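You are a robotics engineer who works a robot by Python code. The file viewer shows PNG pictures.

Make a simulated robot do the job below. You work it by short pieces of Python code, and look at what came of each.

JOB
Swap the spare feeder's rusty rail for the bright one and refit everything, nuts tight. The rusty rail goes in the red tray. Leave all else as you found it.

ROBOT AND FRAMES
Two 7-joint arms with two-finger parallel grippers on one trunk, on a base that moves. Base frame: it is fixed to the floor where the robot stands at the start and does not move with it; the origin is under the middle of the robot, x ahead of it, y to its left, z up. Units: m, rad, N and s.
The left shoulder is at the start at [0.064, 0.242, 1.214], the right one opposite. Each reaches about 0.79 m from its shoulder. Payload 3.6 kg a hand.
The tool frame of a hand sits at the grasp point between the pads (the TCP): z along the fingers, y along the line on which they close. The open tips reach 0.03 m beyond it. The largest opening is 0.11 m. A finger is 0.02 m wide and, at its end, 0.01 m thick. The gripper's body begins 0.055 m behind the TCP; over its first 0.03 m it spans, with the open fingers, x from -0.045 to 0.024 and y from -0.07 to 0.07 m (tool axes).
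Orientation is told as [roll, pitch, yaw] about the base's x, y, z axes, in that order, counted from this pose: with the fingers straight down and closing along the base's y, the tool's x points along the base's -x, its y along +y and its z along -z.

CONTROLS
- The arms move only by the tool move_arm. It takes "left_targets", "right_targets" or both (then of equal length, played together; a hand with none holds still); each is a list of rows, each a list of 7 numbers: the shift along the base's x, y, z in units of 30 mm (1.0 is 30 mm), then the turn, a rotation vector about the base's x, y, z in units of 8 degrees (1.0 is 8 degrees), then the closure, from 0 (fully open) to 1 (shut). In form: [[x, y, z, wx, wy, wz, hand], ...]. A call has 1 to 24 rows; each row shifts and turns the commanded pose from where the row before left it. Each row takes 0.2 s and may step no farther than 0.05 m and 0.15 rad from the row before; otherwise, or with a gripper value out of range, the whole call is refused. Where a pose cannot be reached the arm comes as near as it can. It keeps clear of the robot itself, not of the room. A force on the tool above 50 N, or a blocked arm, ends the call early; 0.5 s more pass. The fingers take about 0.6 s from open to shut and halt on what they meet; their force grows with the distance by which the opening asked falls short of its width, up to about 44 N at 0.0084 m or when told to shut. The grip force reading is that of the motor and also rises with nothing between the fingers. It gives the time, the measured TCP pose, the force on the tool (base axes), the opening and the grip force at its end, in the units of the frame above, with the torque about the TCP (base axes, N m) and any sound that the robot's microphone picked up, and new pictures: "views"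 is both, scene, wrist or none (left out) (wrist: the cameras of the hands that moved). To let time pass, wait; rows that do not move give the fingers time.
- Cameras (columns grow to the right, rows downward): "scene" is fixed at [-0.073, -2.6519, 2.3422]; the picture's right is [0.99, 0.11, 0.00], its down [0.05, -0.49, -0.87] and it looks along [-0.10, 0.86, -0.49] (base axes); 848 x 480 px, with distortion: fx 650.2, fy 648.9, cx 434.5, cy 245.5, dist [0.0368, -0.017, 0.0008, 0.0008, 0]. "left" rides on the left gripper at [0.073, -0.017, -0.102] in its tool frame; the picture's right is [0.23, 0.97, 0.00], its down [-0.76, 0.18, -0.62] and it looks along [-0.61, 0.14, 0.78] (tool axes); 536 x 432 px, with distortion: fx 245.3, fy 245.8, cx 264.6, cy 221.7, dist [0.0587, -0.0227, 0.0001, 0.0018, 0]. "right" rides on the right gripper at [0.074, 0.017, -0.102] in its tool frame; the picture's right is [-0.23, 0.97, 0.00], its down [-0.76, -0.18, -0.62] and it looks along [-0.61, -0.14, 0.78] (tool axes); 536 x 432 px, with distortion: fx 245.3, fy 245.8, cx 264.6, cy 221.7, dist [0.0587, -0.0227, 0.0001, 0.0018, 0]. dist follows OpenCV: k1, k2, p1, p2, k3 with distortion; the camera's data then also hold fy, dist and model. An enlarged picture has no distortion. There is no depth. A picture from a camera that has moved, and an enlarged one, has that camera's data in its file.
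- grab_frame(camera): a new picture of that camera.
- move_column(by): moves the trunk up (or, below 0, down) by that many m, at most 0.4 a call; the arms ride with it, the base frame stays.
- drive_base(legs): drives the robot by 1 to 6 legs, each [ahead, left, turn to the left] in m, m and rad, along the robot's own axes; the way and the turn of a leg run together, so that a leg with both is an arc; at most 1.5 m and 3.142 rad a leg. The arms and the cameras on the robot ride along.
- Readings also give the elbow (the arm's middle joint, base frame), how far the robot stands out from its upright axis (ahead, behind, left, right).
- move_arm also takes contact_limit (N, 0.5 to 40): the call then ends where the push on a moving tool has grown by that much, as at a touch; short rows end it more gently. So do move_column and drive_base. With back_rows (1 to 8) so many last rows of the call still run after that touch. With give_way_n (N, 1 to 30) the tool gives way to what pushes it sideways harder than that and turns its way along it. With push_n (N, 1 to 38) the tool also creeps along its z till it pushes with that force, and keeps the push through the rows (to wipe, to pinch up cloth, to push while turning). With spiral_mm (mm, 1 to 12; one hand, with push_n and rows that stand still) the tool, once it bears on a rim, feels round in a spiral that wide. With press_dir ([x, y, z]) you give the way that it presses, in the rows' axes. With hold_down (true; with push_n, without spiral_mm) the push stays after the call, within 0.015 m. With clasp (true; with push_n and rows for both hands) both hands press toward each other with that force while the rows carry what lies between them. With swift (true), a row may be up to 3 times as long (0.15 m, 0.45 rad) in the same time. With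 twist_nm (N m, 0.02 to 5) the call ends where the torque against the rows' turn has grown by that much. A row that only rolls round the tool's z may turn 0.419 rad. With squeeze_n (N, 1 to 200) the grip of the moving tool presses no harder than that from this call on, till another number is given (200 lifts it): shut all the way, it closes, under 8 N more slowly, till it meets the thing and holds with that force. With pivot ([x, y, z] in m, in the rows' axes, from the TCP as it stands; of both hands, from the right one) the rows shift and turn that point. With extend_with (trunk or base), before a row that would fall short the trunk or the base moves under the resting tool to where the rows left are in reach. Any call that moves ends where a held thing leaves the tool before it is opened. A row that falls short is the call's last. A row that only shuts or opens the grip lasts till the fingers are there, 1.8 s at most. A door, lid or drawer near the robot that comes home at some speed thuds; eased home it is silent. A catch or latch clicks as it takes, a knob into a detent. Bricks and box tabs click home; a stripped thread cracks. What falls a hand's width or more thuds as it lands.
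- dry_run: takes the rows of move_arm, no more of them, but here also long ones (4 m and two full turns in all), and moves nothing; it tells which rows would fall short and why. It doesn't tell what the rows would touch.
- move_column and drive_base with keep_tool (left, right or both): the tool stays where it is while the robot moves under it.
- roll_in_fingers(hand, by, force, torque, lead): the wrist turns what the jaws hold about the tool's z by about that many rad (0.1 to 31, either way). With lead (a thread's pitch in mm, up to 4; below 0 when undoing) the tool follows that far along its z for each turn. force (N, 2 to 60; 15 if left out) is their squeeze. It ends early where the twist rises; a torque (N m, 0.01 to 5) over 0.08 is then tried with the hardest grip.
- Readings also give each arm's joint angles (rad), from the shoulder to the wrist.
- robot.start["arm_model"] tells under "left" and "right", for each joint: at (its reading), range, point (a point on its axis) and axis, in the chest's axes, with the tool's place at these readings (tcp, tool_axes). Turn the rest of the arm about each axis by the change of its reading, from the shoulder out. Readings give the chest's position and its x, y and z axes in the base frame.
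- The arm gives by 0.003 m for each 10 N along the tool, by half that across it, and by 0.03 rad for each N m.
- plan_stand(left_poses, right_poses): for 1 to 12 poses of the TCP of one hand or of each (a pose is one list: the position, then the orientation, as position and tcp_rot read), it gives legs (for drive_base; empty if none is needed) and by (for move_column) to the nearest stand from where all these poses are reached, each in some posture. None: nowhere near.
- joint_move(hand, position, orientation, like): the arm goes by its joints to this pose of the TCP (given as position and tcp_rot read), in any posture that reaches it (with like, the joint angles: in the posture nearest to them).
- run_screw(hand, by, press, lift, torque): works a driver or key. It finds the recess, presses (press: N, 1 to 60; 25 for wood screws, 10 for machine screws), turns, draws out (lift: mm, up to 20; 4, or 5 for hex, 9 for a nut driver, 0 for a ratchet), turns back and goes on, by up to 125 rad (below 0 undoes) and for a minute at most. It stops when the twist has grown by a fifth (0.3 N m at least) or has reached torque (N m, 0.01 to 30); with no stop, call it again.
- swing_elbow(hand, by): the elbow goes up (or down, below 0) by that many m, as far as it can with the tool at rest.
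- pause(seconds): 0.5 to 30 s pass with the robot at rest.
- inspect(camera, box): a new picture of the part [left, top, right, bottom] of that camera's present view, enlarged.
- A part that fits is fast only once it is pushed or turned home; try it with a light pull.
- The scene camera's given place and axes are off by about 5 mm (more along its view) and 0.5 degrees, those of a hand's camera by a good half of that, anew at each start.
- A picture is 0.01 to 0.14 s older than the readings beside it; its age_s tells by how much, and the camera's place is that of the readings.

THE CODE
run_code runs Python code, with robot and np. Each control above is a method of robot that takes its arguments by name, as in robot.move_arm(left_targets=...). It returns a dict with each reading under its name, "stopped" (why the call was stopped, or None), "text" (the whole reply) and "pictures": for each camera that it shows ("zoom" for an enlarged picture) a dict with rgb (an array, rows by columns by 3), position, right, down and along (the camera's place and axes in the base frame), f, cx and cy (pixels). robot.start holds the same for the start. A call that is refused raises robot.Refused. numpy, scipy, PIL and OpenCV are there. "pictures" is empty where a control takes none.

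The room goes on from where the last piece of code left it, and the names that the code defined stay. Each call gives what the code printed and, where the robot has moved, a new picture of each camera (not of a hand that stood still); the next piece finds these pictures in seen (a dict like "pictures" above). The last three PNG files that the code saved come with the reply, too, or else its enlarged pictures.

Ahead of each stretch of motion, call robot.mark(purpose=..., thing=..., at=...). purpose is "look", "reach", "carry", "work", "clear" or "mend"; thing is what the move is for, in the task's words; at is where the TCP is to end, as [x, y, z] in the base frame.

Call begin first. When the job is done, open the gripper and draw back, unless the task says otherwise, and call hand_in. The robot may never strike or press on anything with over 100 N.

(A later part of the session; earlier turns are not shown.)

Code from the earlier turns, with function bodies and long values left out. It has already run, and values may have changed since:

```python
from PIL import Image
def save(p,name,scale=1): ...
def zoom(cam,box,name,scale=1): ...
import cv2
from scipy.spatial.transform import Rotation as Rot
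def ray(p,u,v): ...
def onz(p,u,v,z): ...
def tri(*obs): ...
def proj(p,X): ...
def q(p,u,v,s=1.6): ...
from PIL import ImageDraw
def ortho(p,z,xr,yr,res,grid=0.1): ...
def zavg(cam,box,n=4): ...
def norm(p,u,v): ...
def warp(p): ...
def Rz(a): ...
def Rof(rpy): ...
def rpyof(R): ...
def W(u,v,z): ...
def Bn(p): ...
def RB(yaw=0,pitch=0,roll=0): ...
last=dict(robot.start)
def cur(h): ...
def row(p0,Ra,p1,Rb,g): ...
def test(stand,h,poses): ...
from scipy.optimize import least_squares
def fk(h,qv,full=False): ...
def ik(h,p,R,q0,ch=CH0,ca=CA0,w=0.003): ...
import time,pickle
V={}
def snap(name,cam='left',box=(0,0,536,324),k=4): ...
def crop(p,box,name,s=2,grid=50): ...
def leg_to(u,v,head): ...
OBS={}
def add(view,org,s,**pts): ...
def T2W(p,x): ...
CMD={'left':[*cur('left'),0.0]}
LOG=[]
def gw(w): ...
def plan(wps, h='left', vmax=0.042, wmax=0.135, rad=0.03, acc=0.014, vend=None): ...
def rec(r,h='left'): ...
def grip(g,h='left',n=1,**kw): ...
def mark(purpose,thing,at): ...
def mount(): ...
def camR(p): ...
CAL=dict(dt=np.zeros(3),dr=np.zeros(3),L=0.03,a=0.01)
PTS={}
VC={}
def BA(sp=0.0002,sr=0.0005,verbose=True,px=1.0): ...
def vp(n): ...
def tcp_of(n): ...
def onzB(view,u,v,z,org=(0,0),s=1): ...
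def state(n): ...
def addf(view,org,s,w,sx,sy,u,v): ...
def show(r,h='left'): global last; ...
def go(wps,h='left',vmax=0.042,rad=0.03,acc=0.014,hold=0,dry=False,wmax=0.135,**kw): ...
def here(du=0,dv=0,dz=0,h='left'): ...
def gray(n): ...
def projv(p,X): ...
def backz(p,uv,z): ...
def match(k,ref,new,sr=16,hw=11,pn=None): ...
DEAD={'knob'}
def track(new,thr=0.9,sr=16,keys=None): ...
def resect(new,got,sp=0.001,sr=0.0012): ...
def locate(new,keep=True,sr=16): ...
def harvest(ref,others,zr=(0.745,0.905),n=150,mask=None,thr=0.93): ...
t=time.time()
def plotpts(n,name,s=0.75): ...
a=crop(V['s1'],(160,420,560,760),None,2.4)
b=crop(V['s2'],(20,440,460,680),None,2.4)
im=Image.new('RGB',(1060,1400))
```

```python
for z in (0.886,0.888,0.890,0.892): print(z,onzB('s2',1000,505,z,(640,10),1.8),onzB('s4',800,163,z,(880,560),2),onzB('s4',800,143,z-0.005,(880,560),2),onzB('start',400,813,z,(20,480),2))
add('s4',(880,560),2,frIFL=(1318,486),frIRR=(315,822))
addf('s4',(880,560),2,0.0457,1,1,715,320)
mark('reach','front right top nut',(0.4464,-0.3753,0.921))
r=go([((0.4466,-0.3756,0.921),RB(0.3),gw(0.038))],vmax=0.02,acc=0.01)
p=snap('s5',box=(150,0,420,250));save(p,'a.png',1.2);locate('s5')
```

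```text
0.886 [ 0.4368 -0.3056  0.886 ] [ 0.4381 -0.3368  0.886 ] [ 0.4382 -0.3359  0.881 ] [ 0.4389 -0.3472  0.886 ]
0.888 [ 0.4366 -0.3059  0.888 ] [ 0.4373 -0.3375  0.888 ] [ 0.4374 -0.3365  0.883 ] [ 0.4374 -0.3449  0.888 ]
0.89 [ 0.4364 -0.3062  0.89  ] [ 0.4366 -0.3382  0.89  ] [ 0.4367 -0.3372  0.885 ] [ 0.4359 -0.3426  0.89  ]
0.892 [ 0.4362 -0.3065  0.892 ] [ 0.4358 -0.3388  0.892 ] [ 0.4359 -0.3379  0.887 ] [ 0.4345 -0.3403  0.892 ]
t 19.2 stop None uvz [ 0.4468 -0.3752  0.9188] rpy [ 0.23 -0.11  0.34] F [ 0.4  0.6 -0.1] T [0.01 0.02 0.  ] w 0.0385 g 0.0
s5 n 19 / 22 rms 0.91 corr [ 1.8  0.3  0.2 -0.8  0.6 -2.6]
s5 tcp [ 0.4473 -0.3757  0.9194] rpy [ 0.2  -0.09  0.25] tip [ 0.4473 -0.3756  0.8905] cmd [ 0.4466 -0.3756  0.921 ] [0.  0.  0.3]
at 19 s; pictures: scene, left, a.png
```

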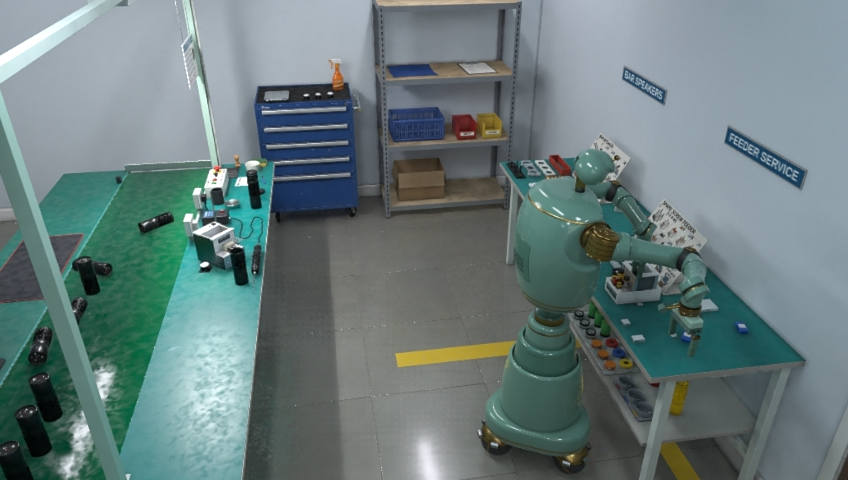

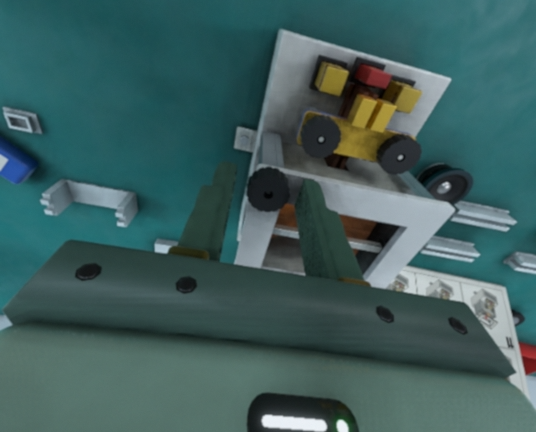

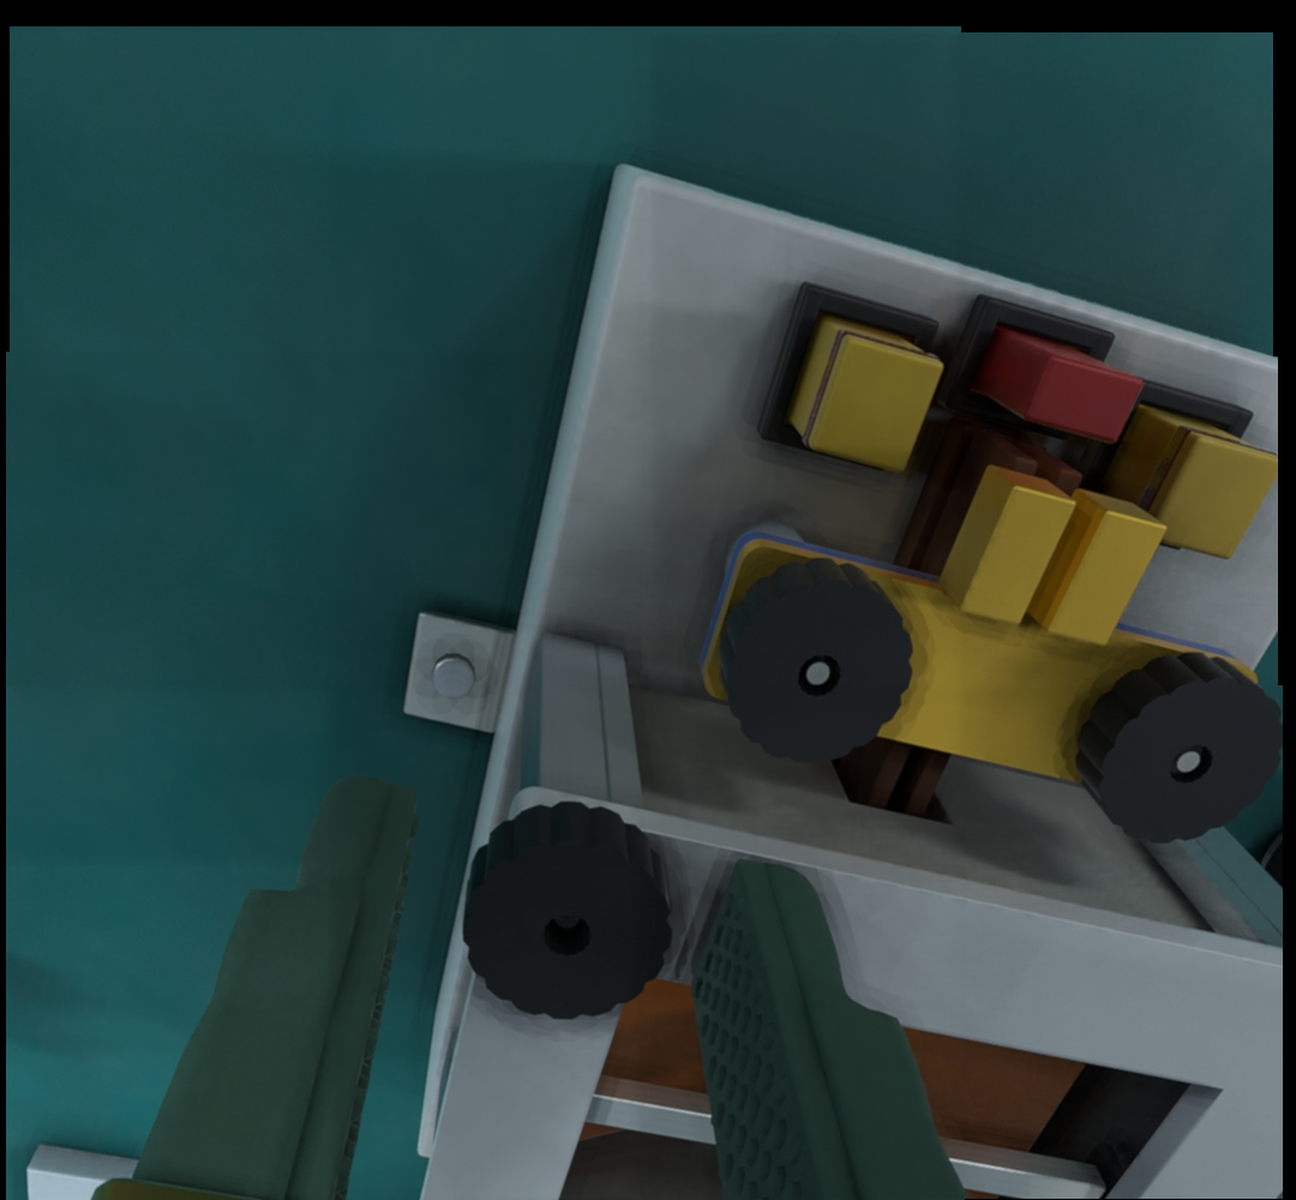

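```python
r=go([(here(-0.0007,0.0003,0.0015),None,1.0)],squeeze_n=30,hold=3)
p=snap('nutA_grip',box=(150,0,420,250));save(p,'a.png',1.2);locate('nutA_grip')
```

```text
t 20.1 stop None uvz [ 0.445  -0.3763  0.9215] rpy [0.17 0.06 0.23] F [-1.1 -3.2 -0.2] T [-0.02  0.05  0.  ] w 0.024 g 26.6
nutA_grip n 18 / 21 rms 0.96 corr [ 1.4  0.7 -0.3 -0.5  1.  -2. ]
nutA_grip tcp [ 0.4458 -0.3752  0.9209] rpy [0.1  0.03 0.27] tip [ 0.4458 -0.3752  0.892 ] cmd [ 0.4459 -0.3753  0.9225] [0.  0.  0.3]
at 20 s; pictures: scene, left, a.png
```

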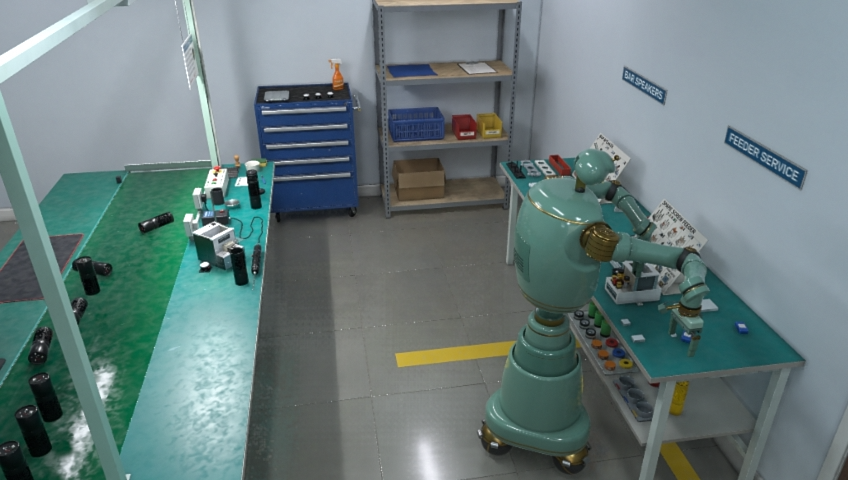

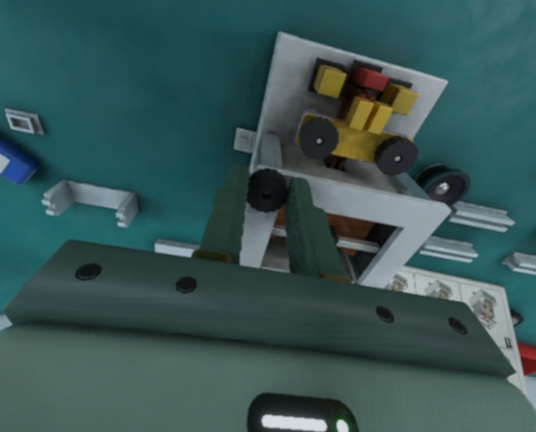

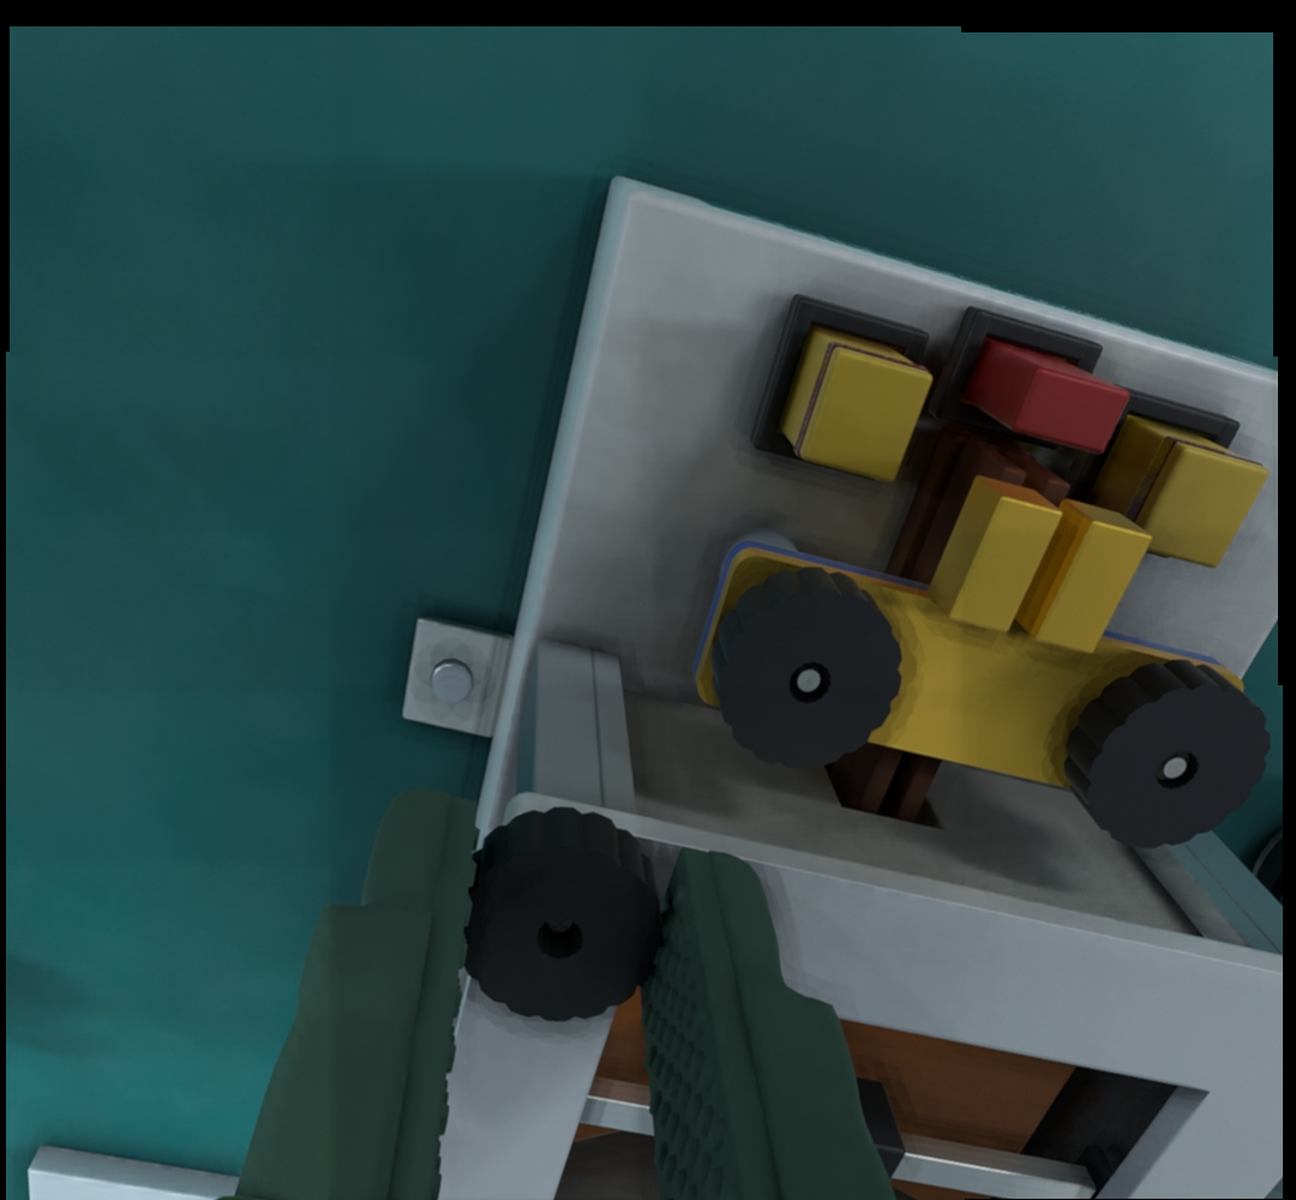

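```python
mark('work','front right top nut',(0.4464,-0.3753,0.921))
yaw=0.3
for i,d in enumerate((0.8,1.2,2.0)):
    yaw+=d
    r=go([(here(0,-0.0003 if i==0 else 0,0),RB(yaw),1.0)],squeeze_n=200,hold=1)
    print(last['left_wrist_torque'])
```

```text
t 20.6 stop None uvz [ 0.445  -0.3763  0.9215] rpy [0.06 0.06 0.74] F [ 0.5 -4.4 -0.7] T [-0.02 -0.15 -0.09] w 0.0239 g 43.3
[0.02, -0.15, -0.09]
t 21.1 stop None uvz [ 0.4451 -0.3763  0.9215] rpy [0.06 0.17 2.12] F [-0.3 -3.6  0. ] T [-0.07 -0.07 -0.09] w 0.0239 g 43.4
[-0.05, -0.09, -0.09]
t 21.6 stop None uvz [ 0.4451 -0.3763  0.9215] rpy [0.11 0.06 4.12] F [-0.7 -2.9 -1.8] T [ 0.01 -0.   -0.08] w 0.0239 g 43.2
[0.01, 0.0, -0.08]
at 22 s; pictures: scene, left
```

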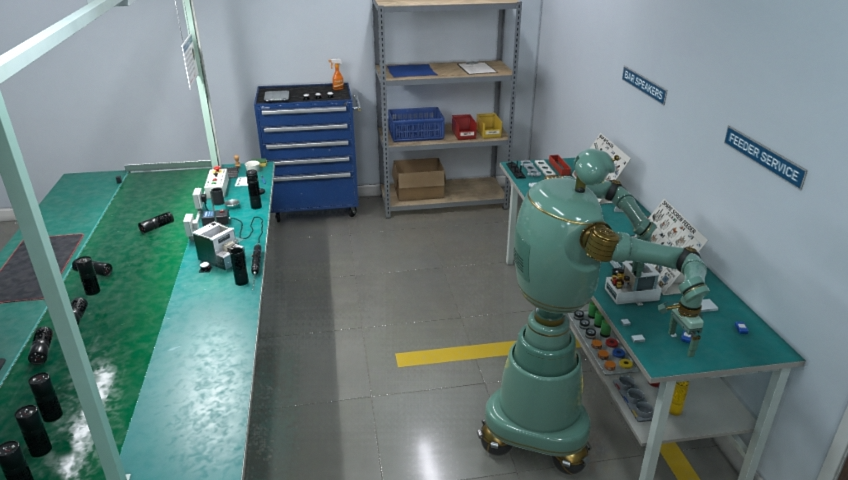

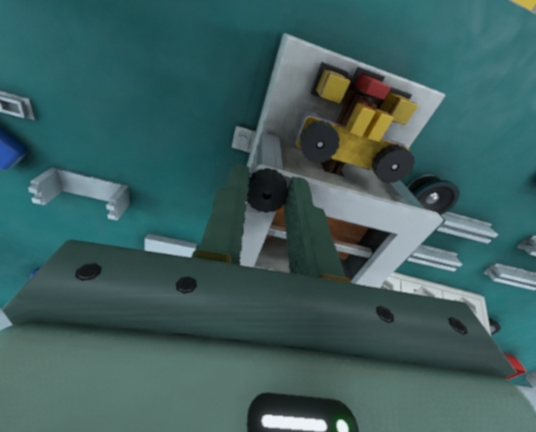

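```python
r=robot.roll_in_fingers(hand='left',by=-12.57,force=20,torque=0.3,lead=-0.8);show(r);rec(r);print(r['text'])
CMD['left']=[*cur('left'),gw(last['left_width'])]
p=snap('s6',box=(130,0,440,250));save(p,'a.png',1.2);locate('s6')
```

```text
t 74.1 stop None uvz [ 0.4467 -0.3757  0.9223] rpy [0.29 0.06 4.35] F [-1.   0.6 -0.2] T [-0.   -0.01 -0.05] w 0.0381 g 0.0
    fingers rolled: -12.566 | strokes: 5
time: 74.1
left_position: [0.5317, -0.2408, 0.9223]
left_tcp_rot: [0.005, 0.001, 0.35]
left_ft_force: [-1.1, 0.3, -0.2]
left_mean force: [-0.45, -0.05, 0.27]
left_wrist_torque: [0.0, -0.01, -0.05]
left_width: 0.0381
left_grip_force: 0.0
left_joint angles: [1.805, 0.218, -2.023, 1.899, 1.915, -1.339, 2.089]
left_elbow: [0.4492, 0.0029, 1.2358]
right_position: [0.5632, -0.8366, 1.0173]
right_tcp_rot: [0.0, 0.001, 0.304]
right_ft_force: [0.4, -0.4, 0.0]
right_mean force: [-0.13, -0.13, 0.02]
right_wrist_torque: [0.0, 0.01, 0.01]
right_width: 0.1101
right_grip_force: 0.1
right_joint angles: [1.484, 0.11, 1.478, 2.073, 0.916, 2.211, 0.197]
right_elbow: [0.6152, -0.5562, 1.1531]
trunk travel left (down, up): [-0.33, 0.433]
robot x, y, heading: [0.1729, -0.3729, 0.301]
stands out: [0.443, 0.272, 0.348, 0.626]
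chest position: [0.2181, -0.3628, 1.217]
chest axes: [[0.9468, 0.2976, -0.1222], [-0.2999, 0.954, 0.0002], [0.1166, 0.0365, 0.9925]]
fingers rolled: -12.566
strokes: 5
s6 n 20 / 24 rms 0.84 corr [ 1.6 -1.   0.2  1.8  0.3 -0.9]
s6 tcp [ 0.4468 -0.3759  0.9233] rpy [ 0.37 -0.04  4.34] tip [ 0.4468 -0.3757  0.8944] cmd [ 0.4467 -0.3757  0.9223] [0.29 0.06 4.35]
at 74 s; pictures: scene, left, a.png
```

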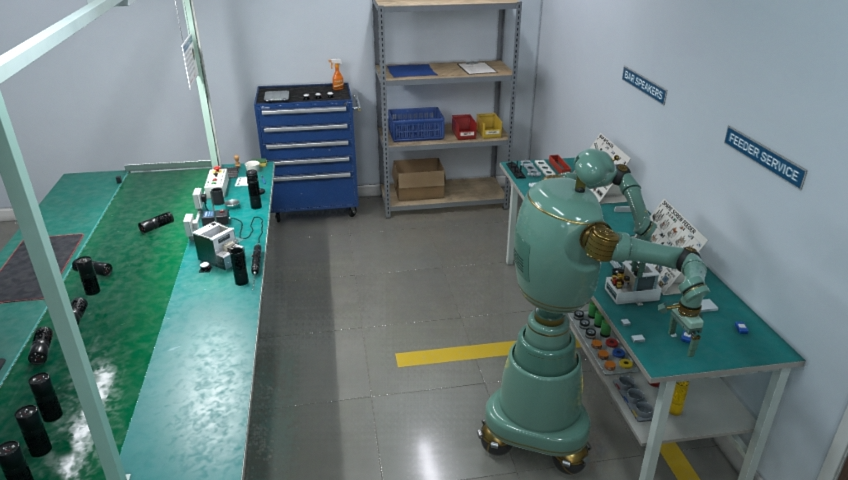

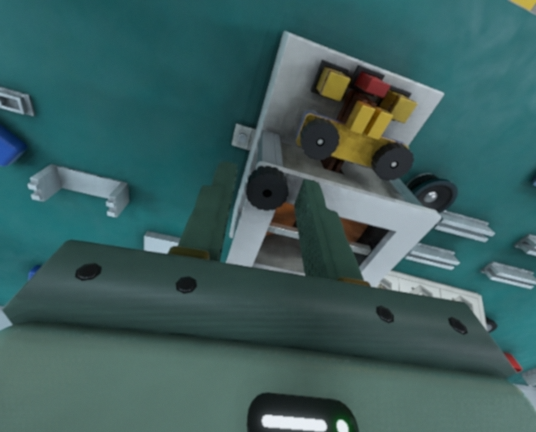

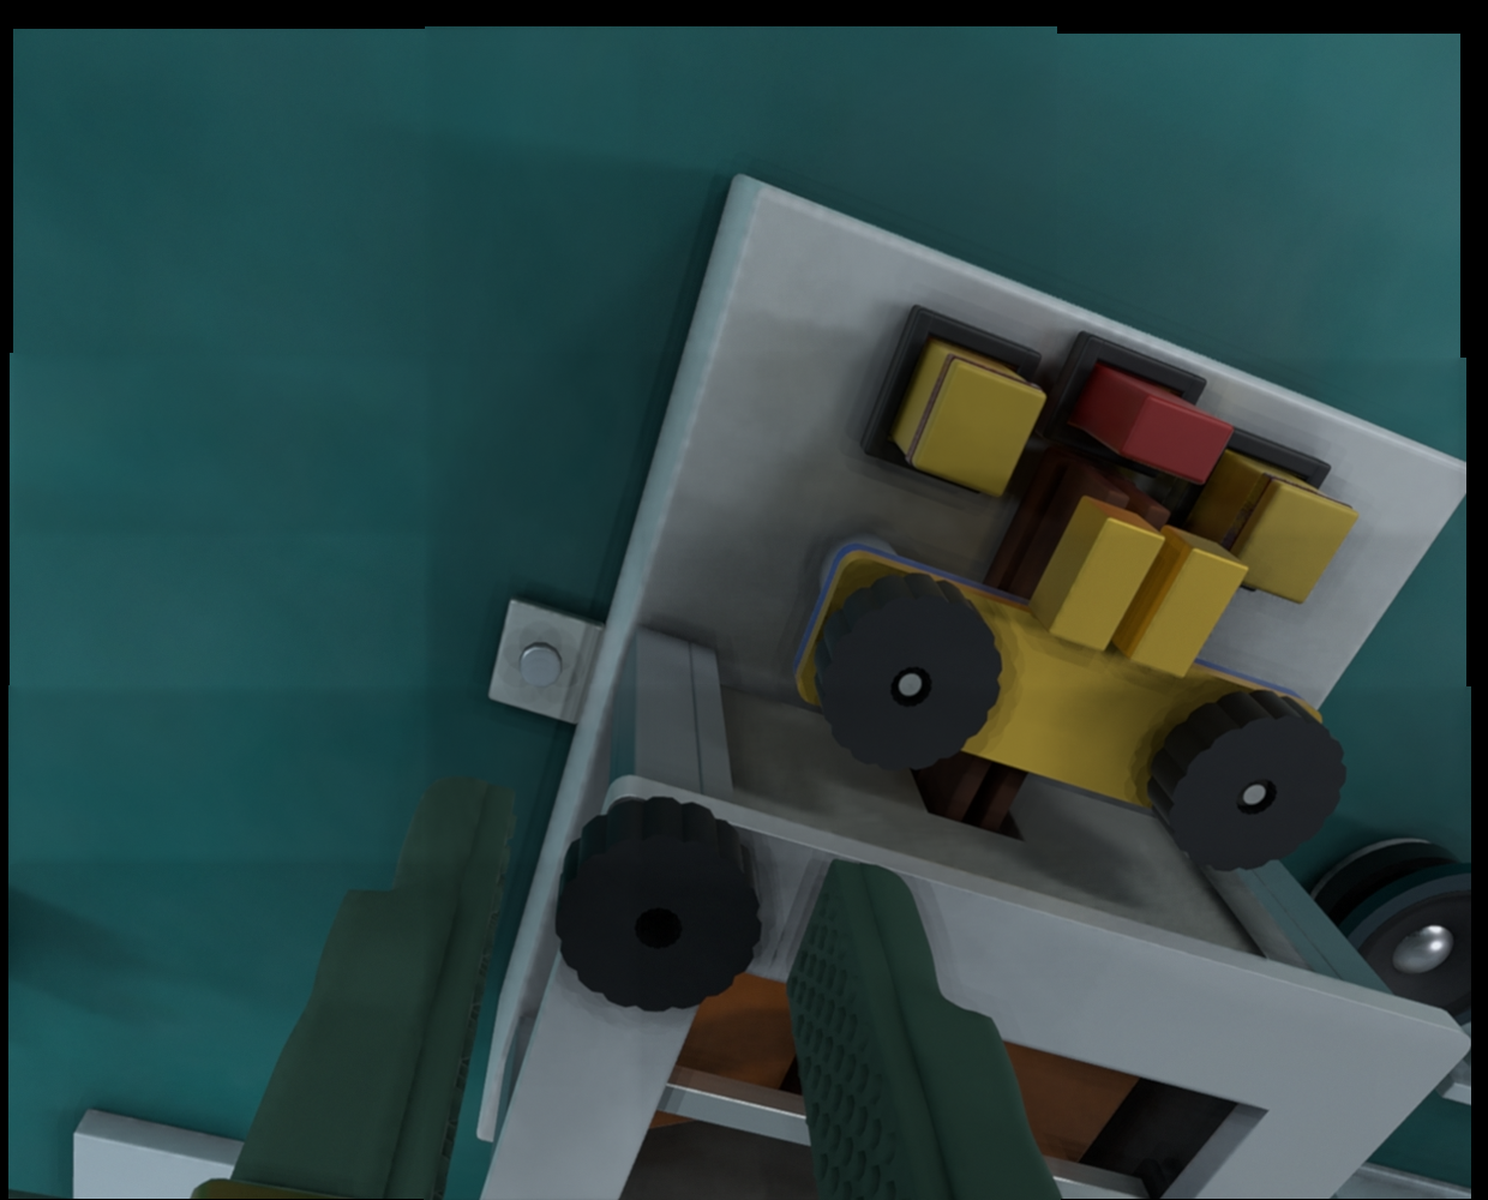

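```python
def onaxis(view,u,v,uv,org=(0,0),s=1):
    o,d=ray(vp(view),org[0]+(u+.5)/s-.5,org[1]+(v+.5)/s-.5);o=Bn(o);d=Bn(d);t=((np.array(uv)-o[:2])@d[:2])/(d[:2]@d[:2]);return o+t*d
for k in list(PTS):
    if np.linalg.norm(PTS[k][:2]-[0.4464,-0.3753])<0.016 and k!='studA' and PTS[k][2]>0.89:
        DEAD.add(k);OBS[k].pop('s6',None)
locate('s6')
OB={k:o['s6'] for k,o in OBS.items() if 's6' in o and k in PTS};resect('s6',OB);state('s6')
print(onaxis('s6',658,928,(0.4463,-0.3751),s=1.2),onaxis('nutA_grip',560,937,(0.4463,-0.3751),s=1.2),onaxis('s5',567,933,(0.4463,-0.3751),s=1.2))
```

```text
s6 n 2 / 3 rms 0.78 corr [ 1.5 -0.3  0.5 -0.   0.2 -1.2]
s6 tcp [ 0.4468 -0.3754  0.9236] rpy [ 0.27 -0.01  4.32] tip [ 0.4468 -0.3753  0.8946] cmd [ 0.4467 -0.3757  0.9223] [0.29 0.06 4.35]
s6 tcp [ 0.4469 -0.3756  0.9233] rpy [ 0.27 -0.    4.38] tip [ 0.4469 -0.3755  0.8944] cmd [ 0.4467 -0.3757  0.9223] [0.29 0.06 4.35]
[ 0.4464 -0.3753  0.903 ] [ 0.4463 -0.3753  0.9014] [ 0.4464 -0.3753  0.9011]
at 74 s; pictures: none, as the robot has not moved
```

```python
r=robot.roll_in_fingers(hand='left',by=-31,force=15,lead=-0.8);show(r);rec(r)
CMD['left']=[*cur('left'),1.0 if last['left_grip_force']>3 else gw(last['left_width'])]
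p=snap('s7',box=(130,0,440,250));save(p,'a.png',1.2);locate('s7')
```

```text
t 128.1 stop it has come off its thread and is still held uvz [ 0.4471 -0.3776  0.9314] rpy [ 0.86  0.52 65.6 ] F [ 0.4 -0.  -0.5] T [-0.03  0.01 -0.02] w 0.0243 g 12.8
    fingers rolled: -13.614 | strokes: 5 | stopped: it has come off its thread and is still held
s7 n 3 / 6 rms 0.46 corr [ 0.6  2.2 -0.4  0.5 -0.2 -0.2]
s7 tcp [ 0.4473 -0.3757  0.9304] rpy [ 0.83  0.61 65.6 ] tip [ 0.4468 -0.3758  0.9015] cmd [ 0.4471 -0.3776  0.9314] [ 0.86  0.52 65.6 ]
at 128 s; pictures: scene, left, a.png
```

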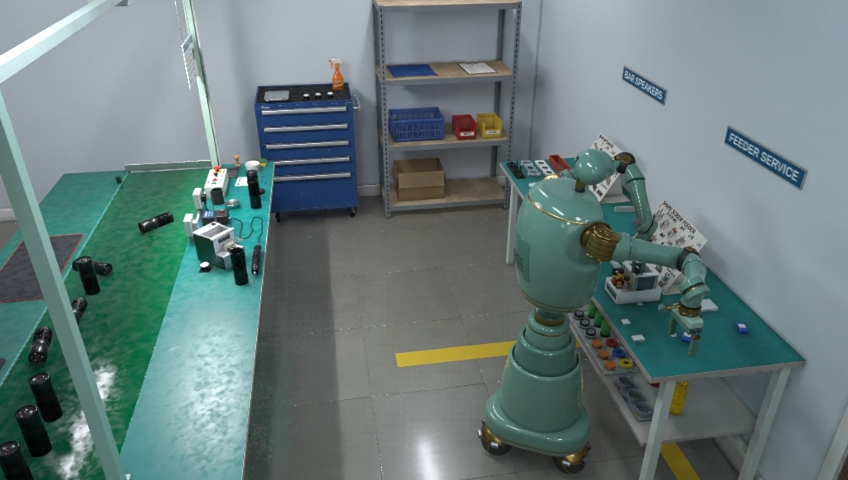

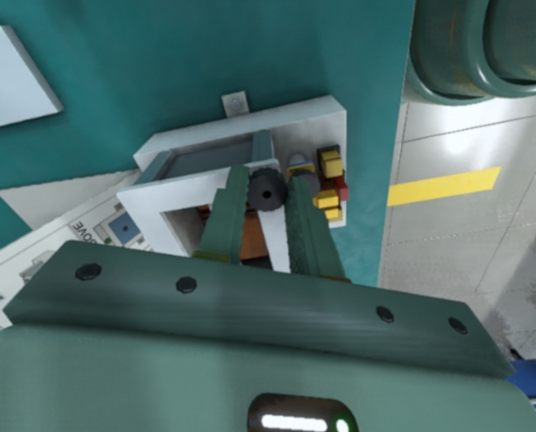

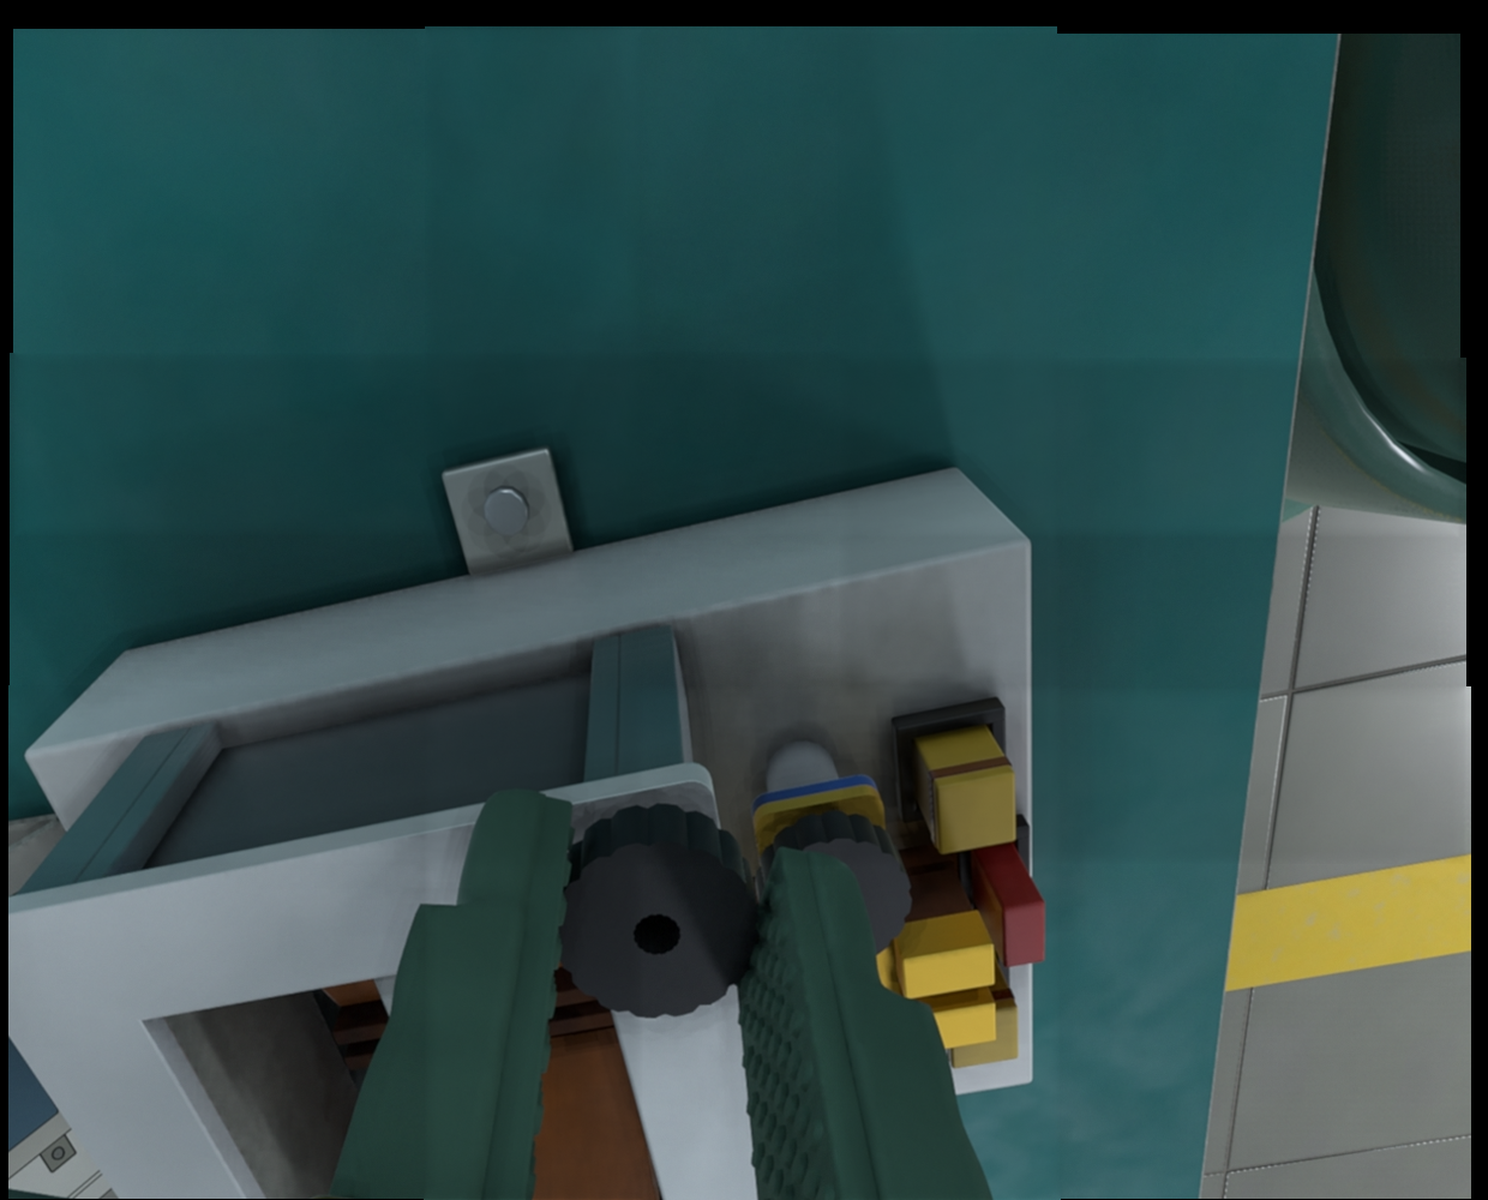

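```python
add('s7',(0,0),1.2,earF=(547,449),earR=(443,474),bBFR=(957,468),bTFR=(1028,542),yR_FR=(1012,771),yR_FL=(1014,843),yR_RL=(943,853),red_FR=(1042,902),red_FL=(1044,958),red_RL=(1008,964),frIRR=(143,1021),tabR_FR=(992,949),tabR_FL=(993,985),tabL_FL=(995,1036),bTFL=(1031,1082),yL_FL=(1018,1058),yL_RL=(953,1067))
add('s6',(0,0),1.2,frIFL=(1270,1110));add('s5',(0,0),1.2,frIFL=(1224,1089));add('nutA_grip',(0,0),1.2,frIFL=(1212,1091))
addf('s7',(0,0),1.2,0.0243,1,-1,573,802);addf('s7',(0,0),1.2,0.0243,1,1,779,849)
BA(0.0008,0.001);state('s7');print(PTS['frIRR'],PTS['frIFL'],PTS['studA'],PTS['nutB'],PTS['studR'],PTS['studL'])
mark('carry','front right top nut',(0.415,-0.15,0.783))
p0=here()
r=go([(p0+[0,0,0.05],),((0.41,-0.27,0.975),RB(25)),((0.415,-0.15,0.93),RB(0.3)),((0.415,-0.15,0.80),)],squeeze_n=20)
r=go([((0.415,-0.15,0.777),)],contact_limit=3,vmax=0.003,acc=0.003)
```

```text
rms px 0.52 cost 93.8 finger res [ 0.6  0.8  0.5  1.8  0.8  0.9 -0.2  0.2 -1.  -0.1  0.6  0.   0.4 -2.4
  0.4  0.3 -1.8 -0.3  0.6  0.5 -0.4 -0.2 -0.1 -2.1]
dt(tool) mm [ 0.27 -0.15  0.93] sd [0.29 0.96 1.2 ] dr mrad [ 0.8 -5.  -4.4] [2.1 1.8 1.4] L,a,dw [0.029  0.0098 0.0008] [0.0015 0.0001 0.0001]
{'lid_grip': [-0.5, 0.3, 0.6, -0.5, 0.5, 0.2], 'nutA_grip': [0.7, 0.5, -0.4, -0.1, 0.5, -0.9], 's1': [-0.5, -0.1, 0.3, 0.1, -1.1, 0.2], 's2': [-0.9, -0.3, -0.0, 0.4, 0.7, 0.1], 's3': [-1.7, -0.1, -0.1, -0.2, 0.2, -0.4], 's4': [0.6, -0.2, -0.6, 0.4, -0.1, 0.8], 's5': [1.2, 0.0, 0.1, -0.3, 0.2, -0.8], 's6': [0.9, -0.7, 0.2, -0.3, -0.2, 0.2], 's7': [0.5, 0.7, 0.5, 0.7, -0.1, -0.8], 'start': [-0.5, -0.1, -0.5, 0.0, -0.1, 0.6]}
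bad [('yR_FL', 's7', [-1.5, -3.8]), ('yR_RL', 's7', [-2.9, 0.9]), ('tabL_FL', 's7', [0.1, 2.5]), ('red_RL', 's7', [-1.3, 3.8]), ('tabR_FR', 's1', [2.6, 2.3]), ('tabR_FR', 's7', [0.9, -2.8])]
s7 tcp [ 0.4469 -0.3772  0.9314] rpy [ 0.84  0.6  65.57] tip [ 0.4464 -0.3773  0.9024] cmd [ 0.4471 -0.3776  0.9314] [ 0.86  0.52 65.6 ]
[ 0.5292 -0.3621  0.8865] [ 0.4579 -0.273   0.8874] [ 0.4461 -0.3758  0.8965] [ 0.5398 -0.2609  0.9023] [ 0.4214 -0.3463  0.8628] [ 0.421  -0.2904  0.8625]
t 131.6 stop None uvz [ 0.4126 -0.1497  0.7972] rpy [-0.    0.06  0.46] F [ 0.7 -0.6 -0.5] T [ 0.04 -0.01  0.02] w 0.0242 g 16.8
t 133.3 stop stopped in row 6 (left hand): the force on the tool changed by as much as was asked; the commanded pose now lies on the row's line, as far along as the tool got uvz [ 0.413  -0.1501  0.7845] rpy [-0.    0.06  0.46] F [ 1.2 -0.2  0.4] T [-0.02 -0.01  0.07] w 0.0242 g 16.6
    stopped in row 6 (left hand): the force on the tool changed by as much as was asked; the commanded pose now lies on the row's line, as far along as the tool got
at 133 s; pictures: scene, left
```

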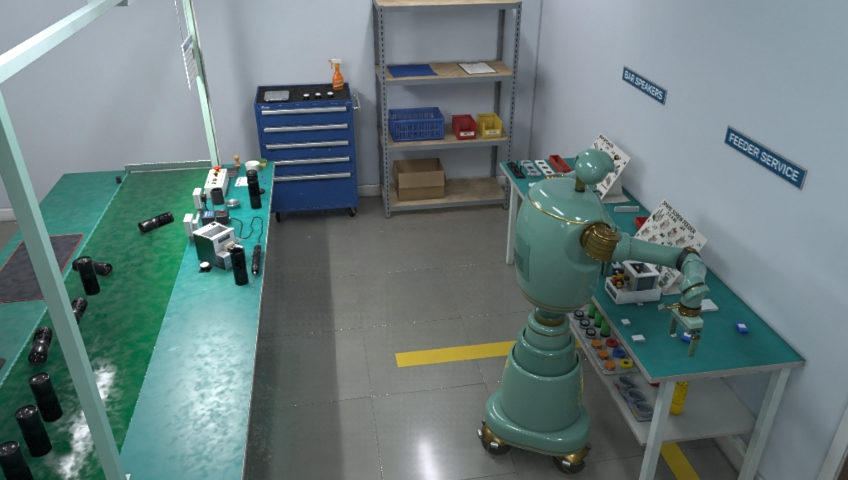

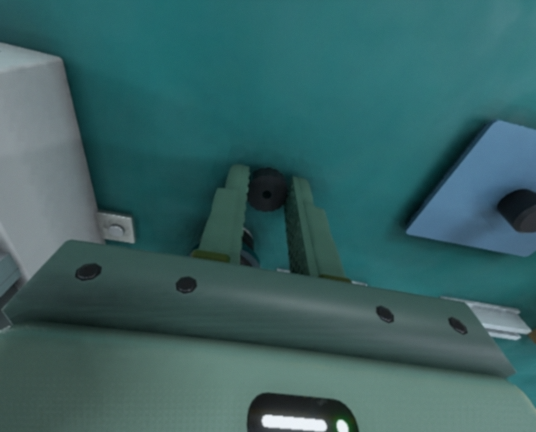

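```python
def sync(view=None,rot=True):
    if view: p,R=tcp_of(view)
    else:
        mt,mR=mount();l=LOG[-1];Rc=Rot.from_matrix(l['cR']).as_matrix()@mR.T
        R=Rot.from_matrix([Rc,l['R']]).mean().as_matrix();p=(l['p']+l['cp']-R@mt)/2
    CMD['left'][0]=p
    if rot: CMD['left'][1]=R
def intool(view,u,v,zt,org=(0,0),s=1):
    # pixel -> tool frame, on the plane z_tool=zt
    p=V[view];mt,mR=mount();c=np.array([(org[0]+(u+.5)/s-.5-p['cx'])/p['f'],(org[1]+(v+.5)/s-.5-p['cy'])/p['f'],1])
    d=mR@Rot.from_rotvec(CAL['dr']).as_matrix()@c;o=mt+mR@CAL['dt'];return o+d*(zt-o[2])/d[2]
mark('clear','front right top nut',(0.415,-0.15,0.85))
r=grip(gw(0.040));sync()
PL={'nutA':here()}
p=snap('nutA_down',box=(200,125,334,233));save(p,'a.png',2)
mark('reach','rear left top nut',(0.54,-0.261,0.921))
r=go([(here(dz=0.13),),((0.50,-0.23,0.975),RB(0.3)),((0.54,-0.261,0.965),),((0.54,-0.261,0.942),)])
p=snap('s8');save(p,'b.png',0.75);locate('s8')
```

```text
t 134.0 stop None uvz [ 0.4135 -0.1485  0.7846] rpy [-0.    0.06  0.46] F [ 0.7  0.  -0.4] T [ 0.03 -0.01  0.03] w 0.0401 g 0.0
t 137.2 stop None uvz [ 0.5412 -0.2612  0.9417] rpy [-0.    0.06  0.46] F [ 0.5  0.5 -0.5] T [0.01 0.02 0.04] w 0.0401 g 0.0
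s8 n 21 / 23 rms 0.85 corr [ 1.  -0.5  0.2 -1.5  2.6 -0.8]
s8 tcp [ 0.5415 -0.2615  0.9423] rpy [0.08 0.14 0.51] tip [ 0.5414 -0.2614  0.9134] cmd [ 0.54  -0.261  0.942] [0.  0.  0.3]
at 137 s; pictures: scene, left, a.png, b.png
```

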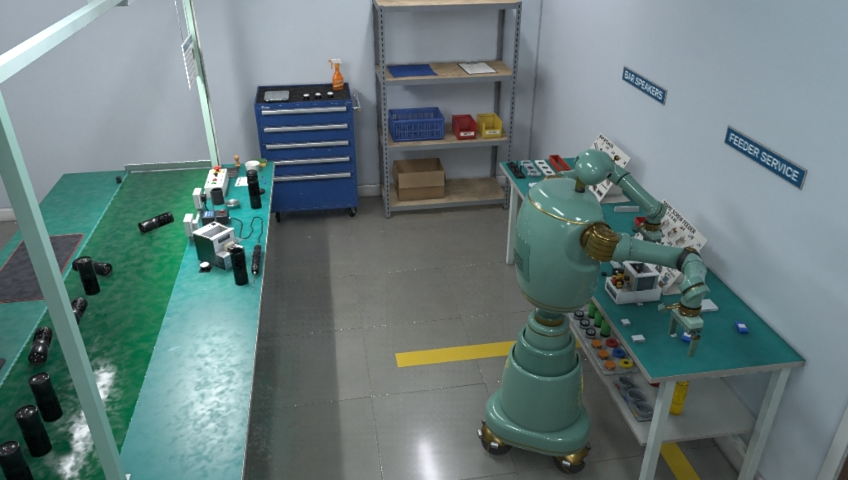

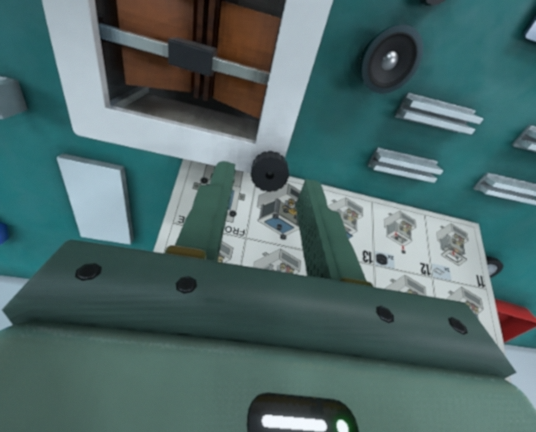

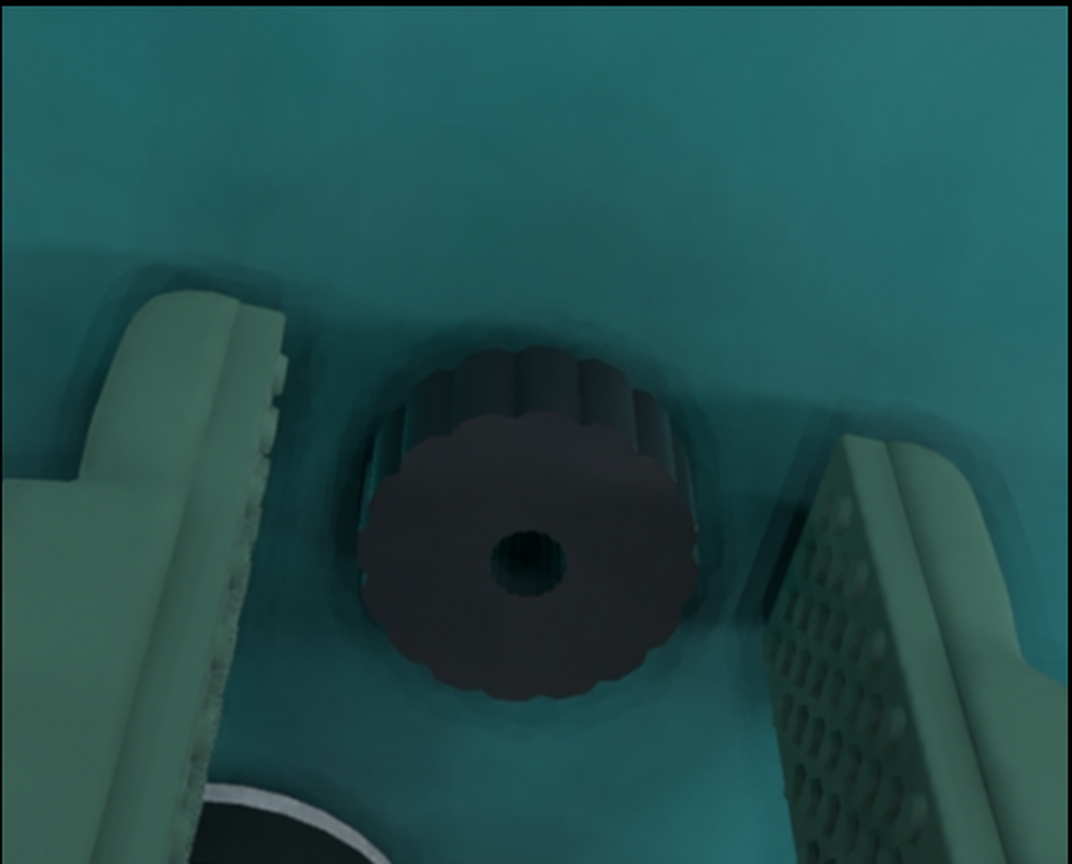

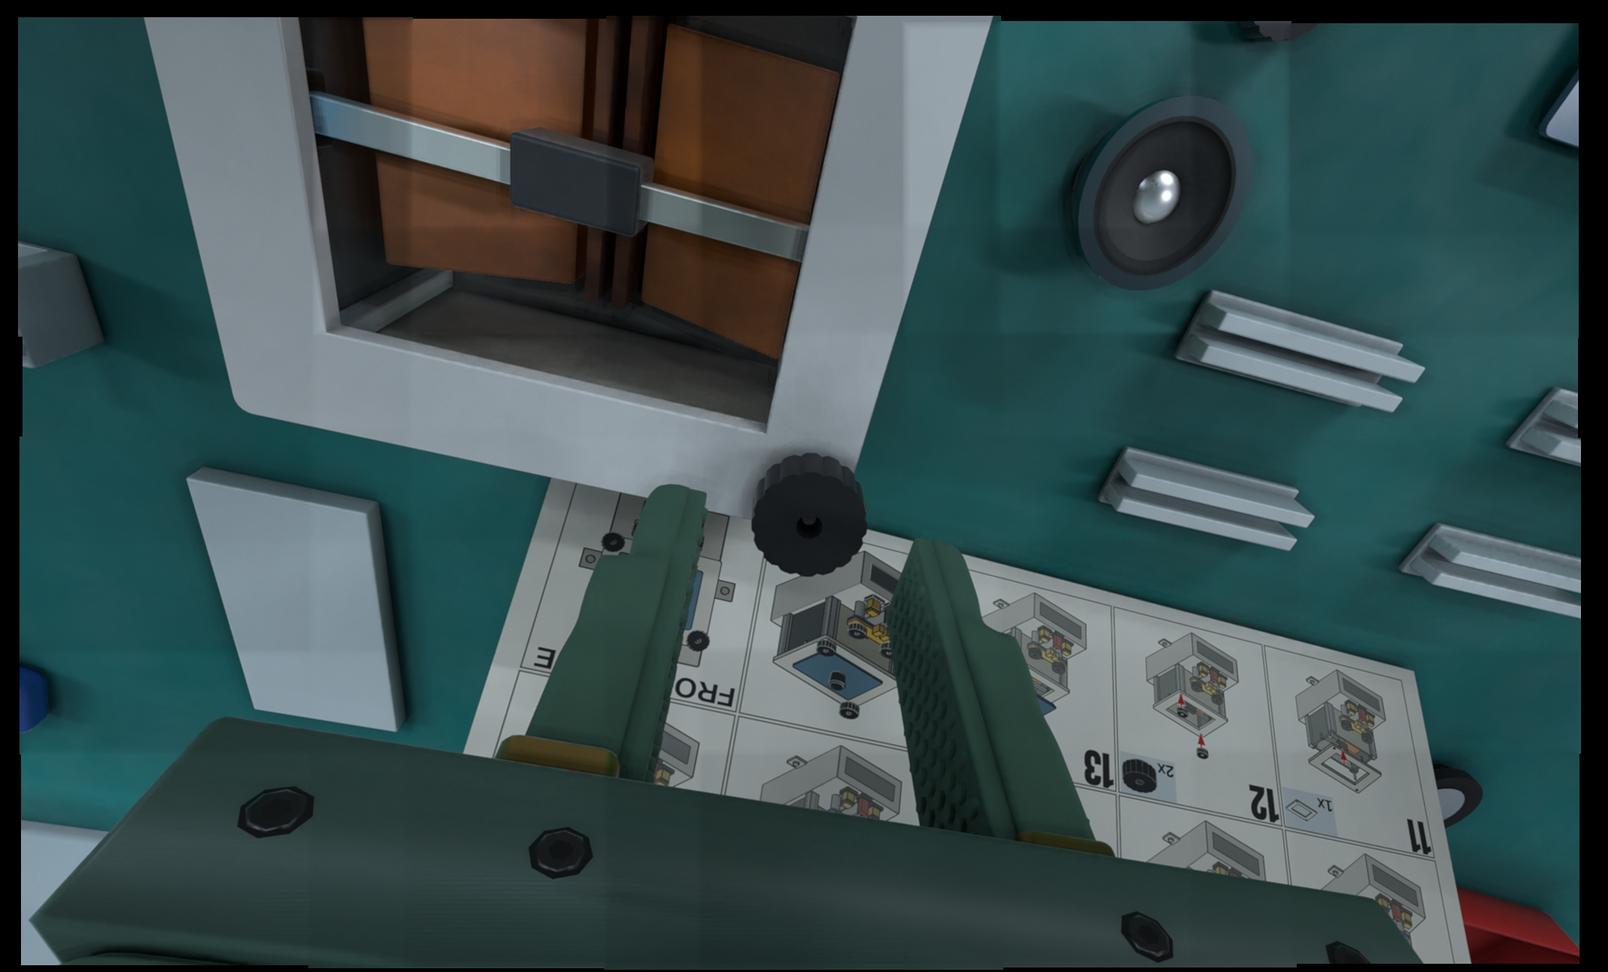

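```python
crop(V['s8'],(960,560,1200,800),'b.png',3,20)
print(onzB('s8',809,526,0.9016,s=0.75),onzB('s8',327,332,0.8875,s=0.75),onzB('s8',767,433,0.8875,s=0.75))
add('s8',(0,0),0.75,frIRR=(327,332))
sync('s8')
r=go([((0.5400,-0.2607,0.9215),RB(0.3),gw(0.038))],vmax=0.012,acc=0.008)
p=snap('s9',box=(130,50,440,280));locate('s9');save(p,'a.png',1.2)
```

```text
[ 0.5403 -0.2599  0.9016] [ 0.5288 -0.3621  0.8875] [ 0.5279 -0.2723  0.8875]
t 138.3 stop None uvz [ 0.5393 -0.259   0.9223] rpy [-0.4  -0.06  0.23] F [ 0.1 -0.8 -0.8] T [ 0.08 -0.01  0.01] w 0.0389 g 0.1
s9 n 8 / 8 rms 0.6 corr [-0.2 -0.3 -0.3 -0.3  0.   0. ]
s9 tcp [ 0.5398 -0.26    0.9227] rpy [-0.32  0.11  0.15] tip [ 0.5397 -0.2602  0.8937] cmd [ 0.54   -0.2607  0.9215] [0.  0.  0.3]
at 138 s; pictures: scene, left, b.png, a.png
```

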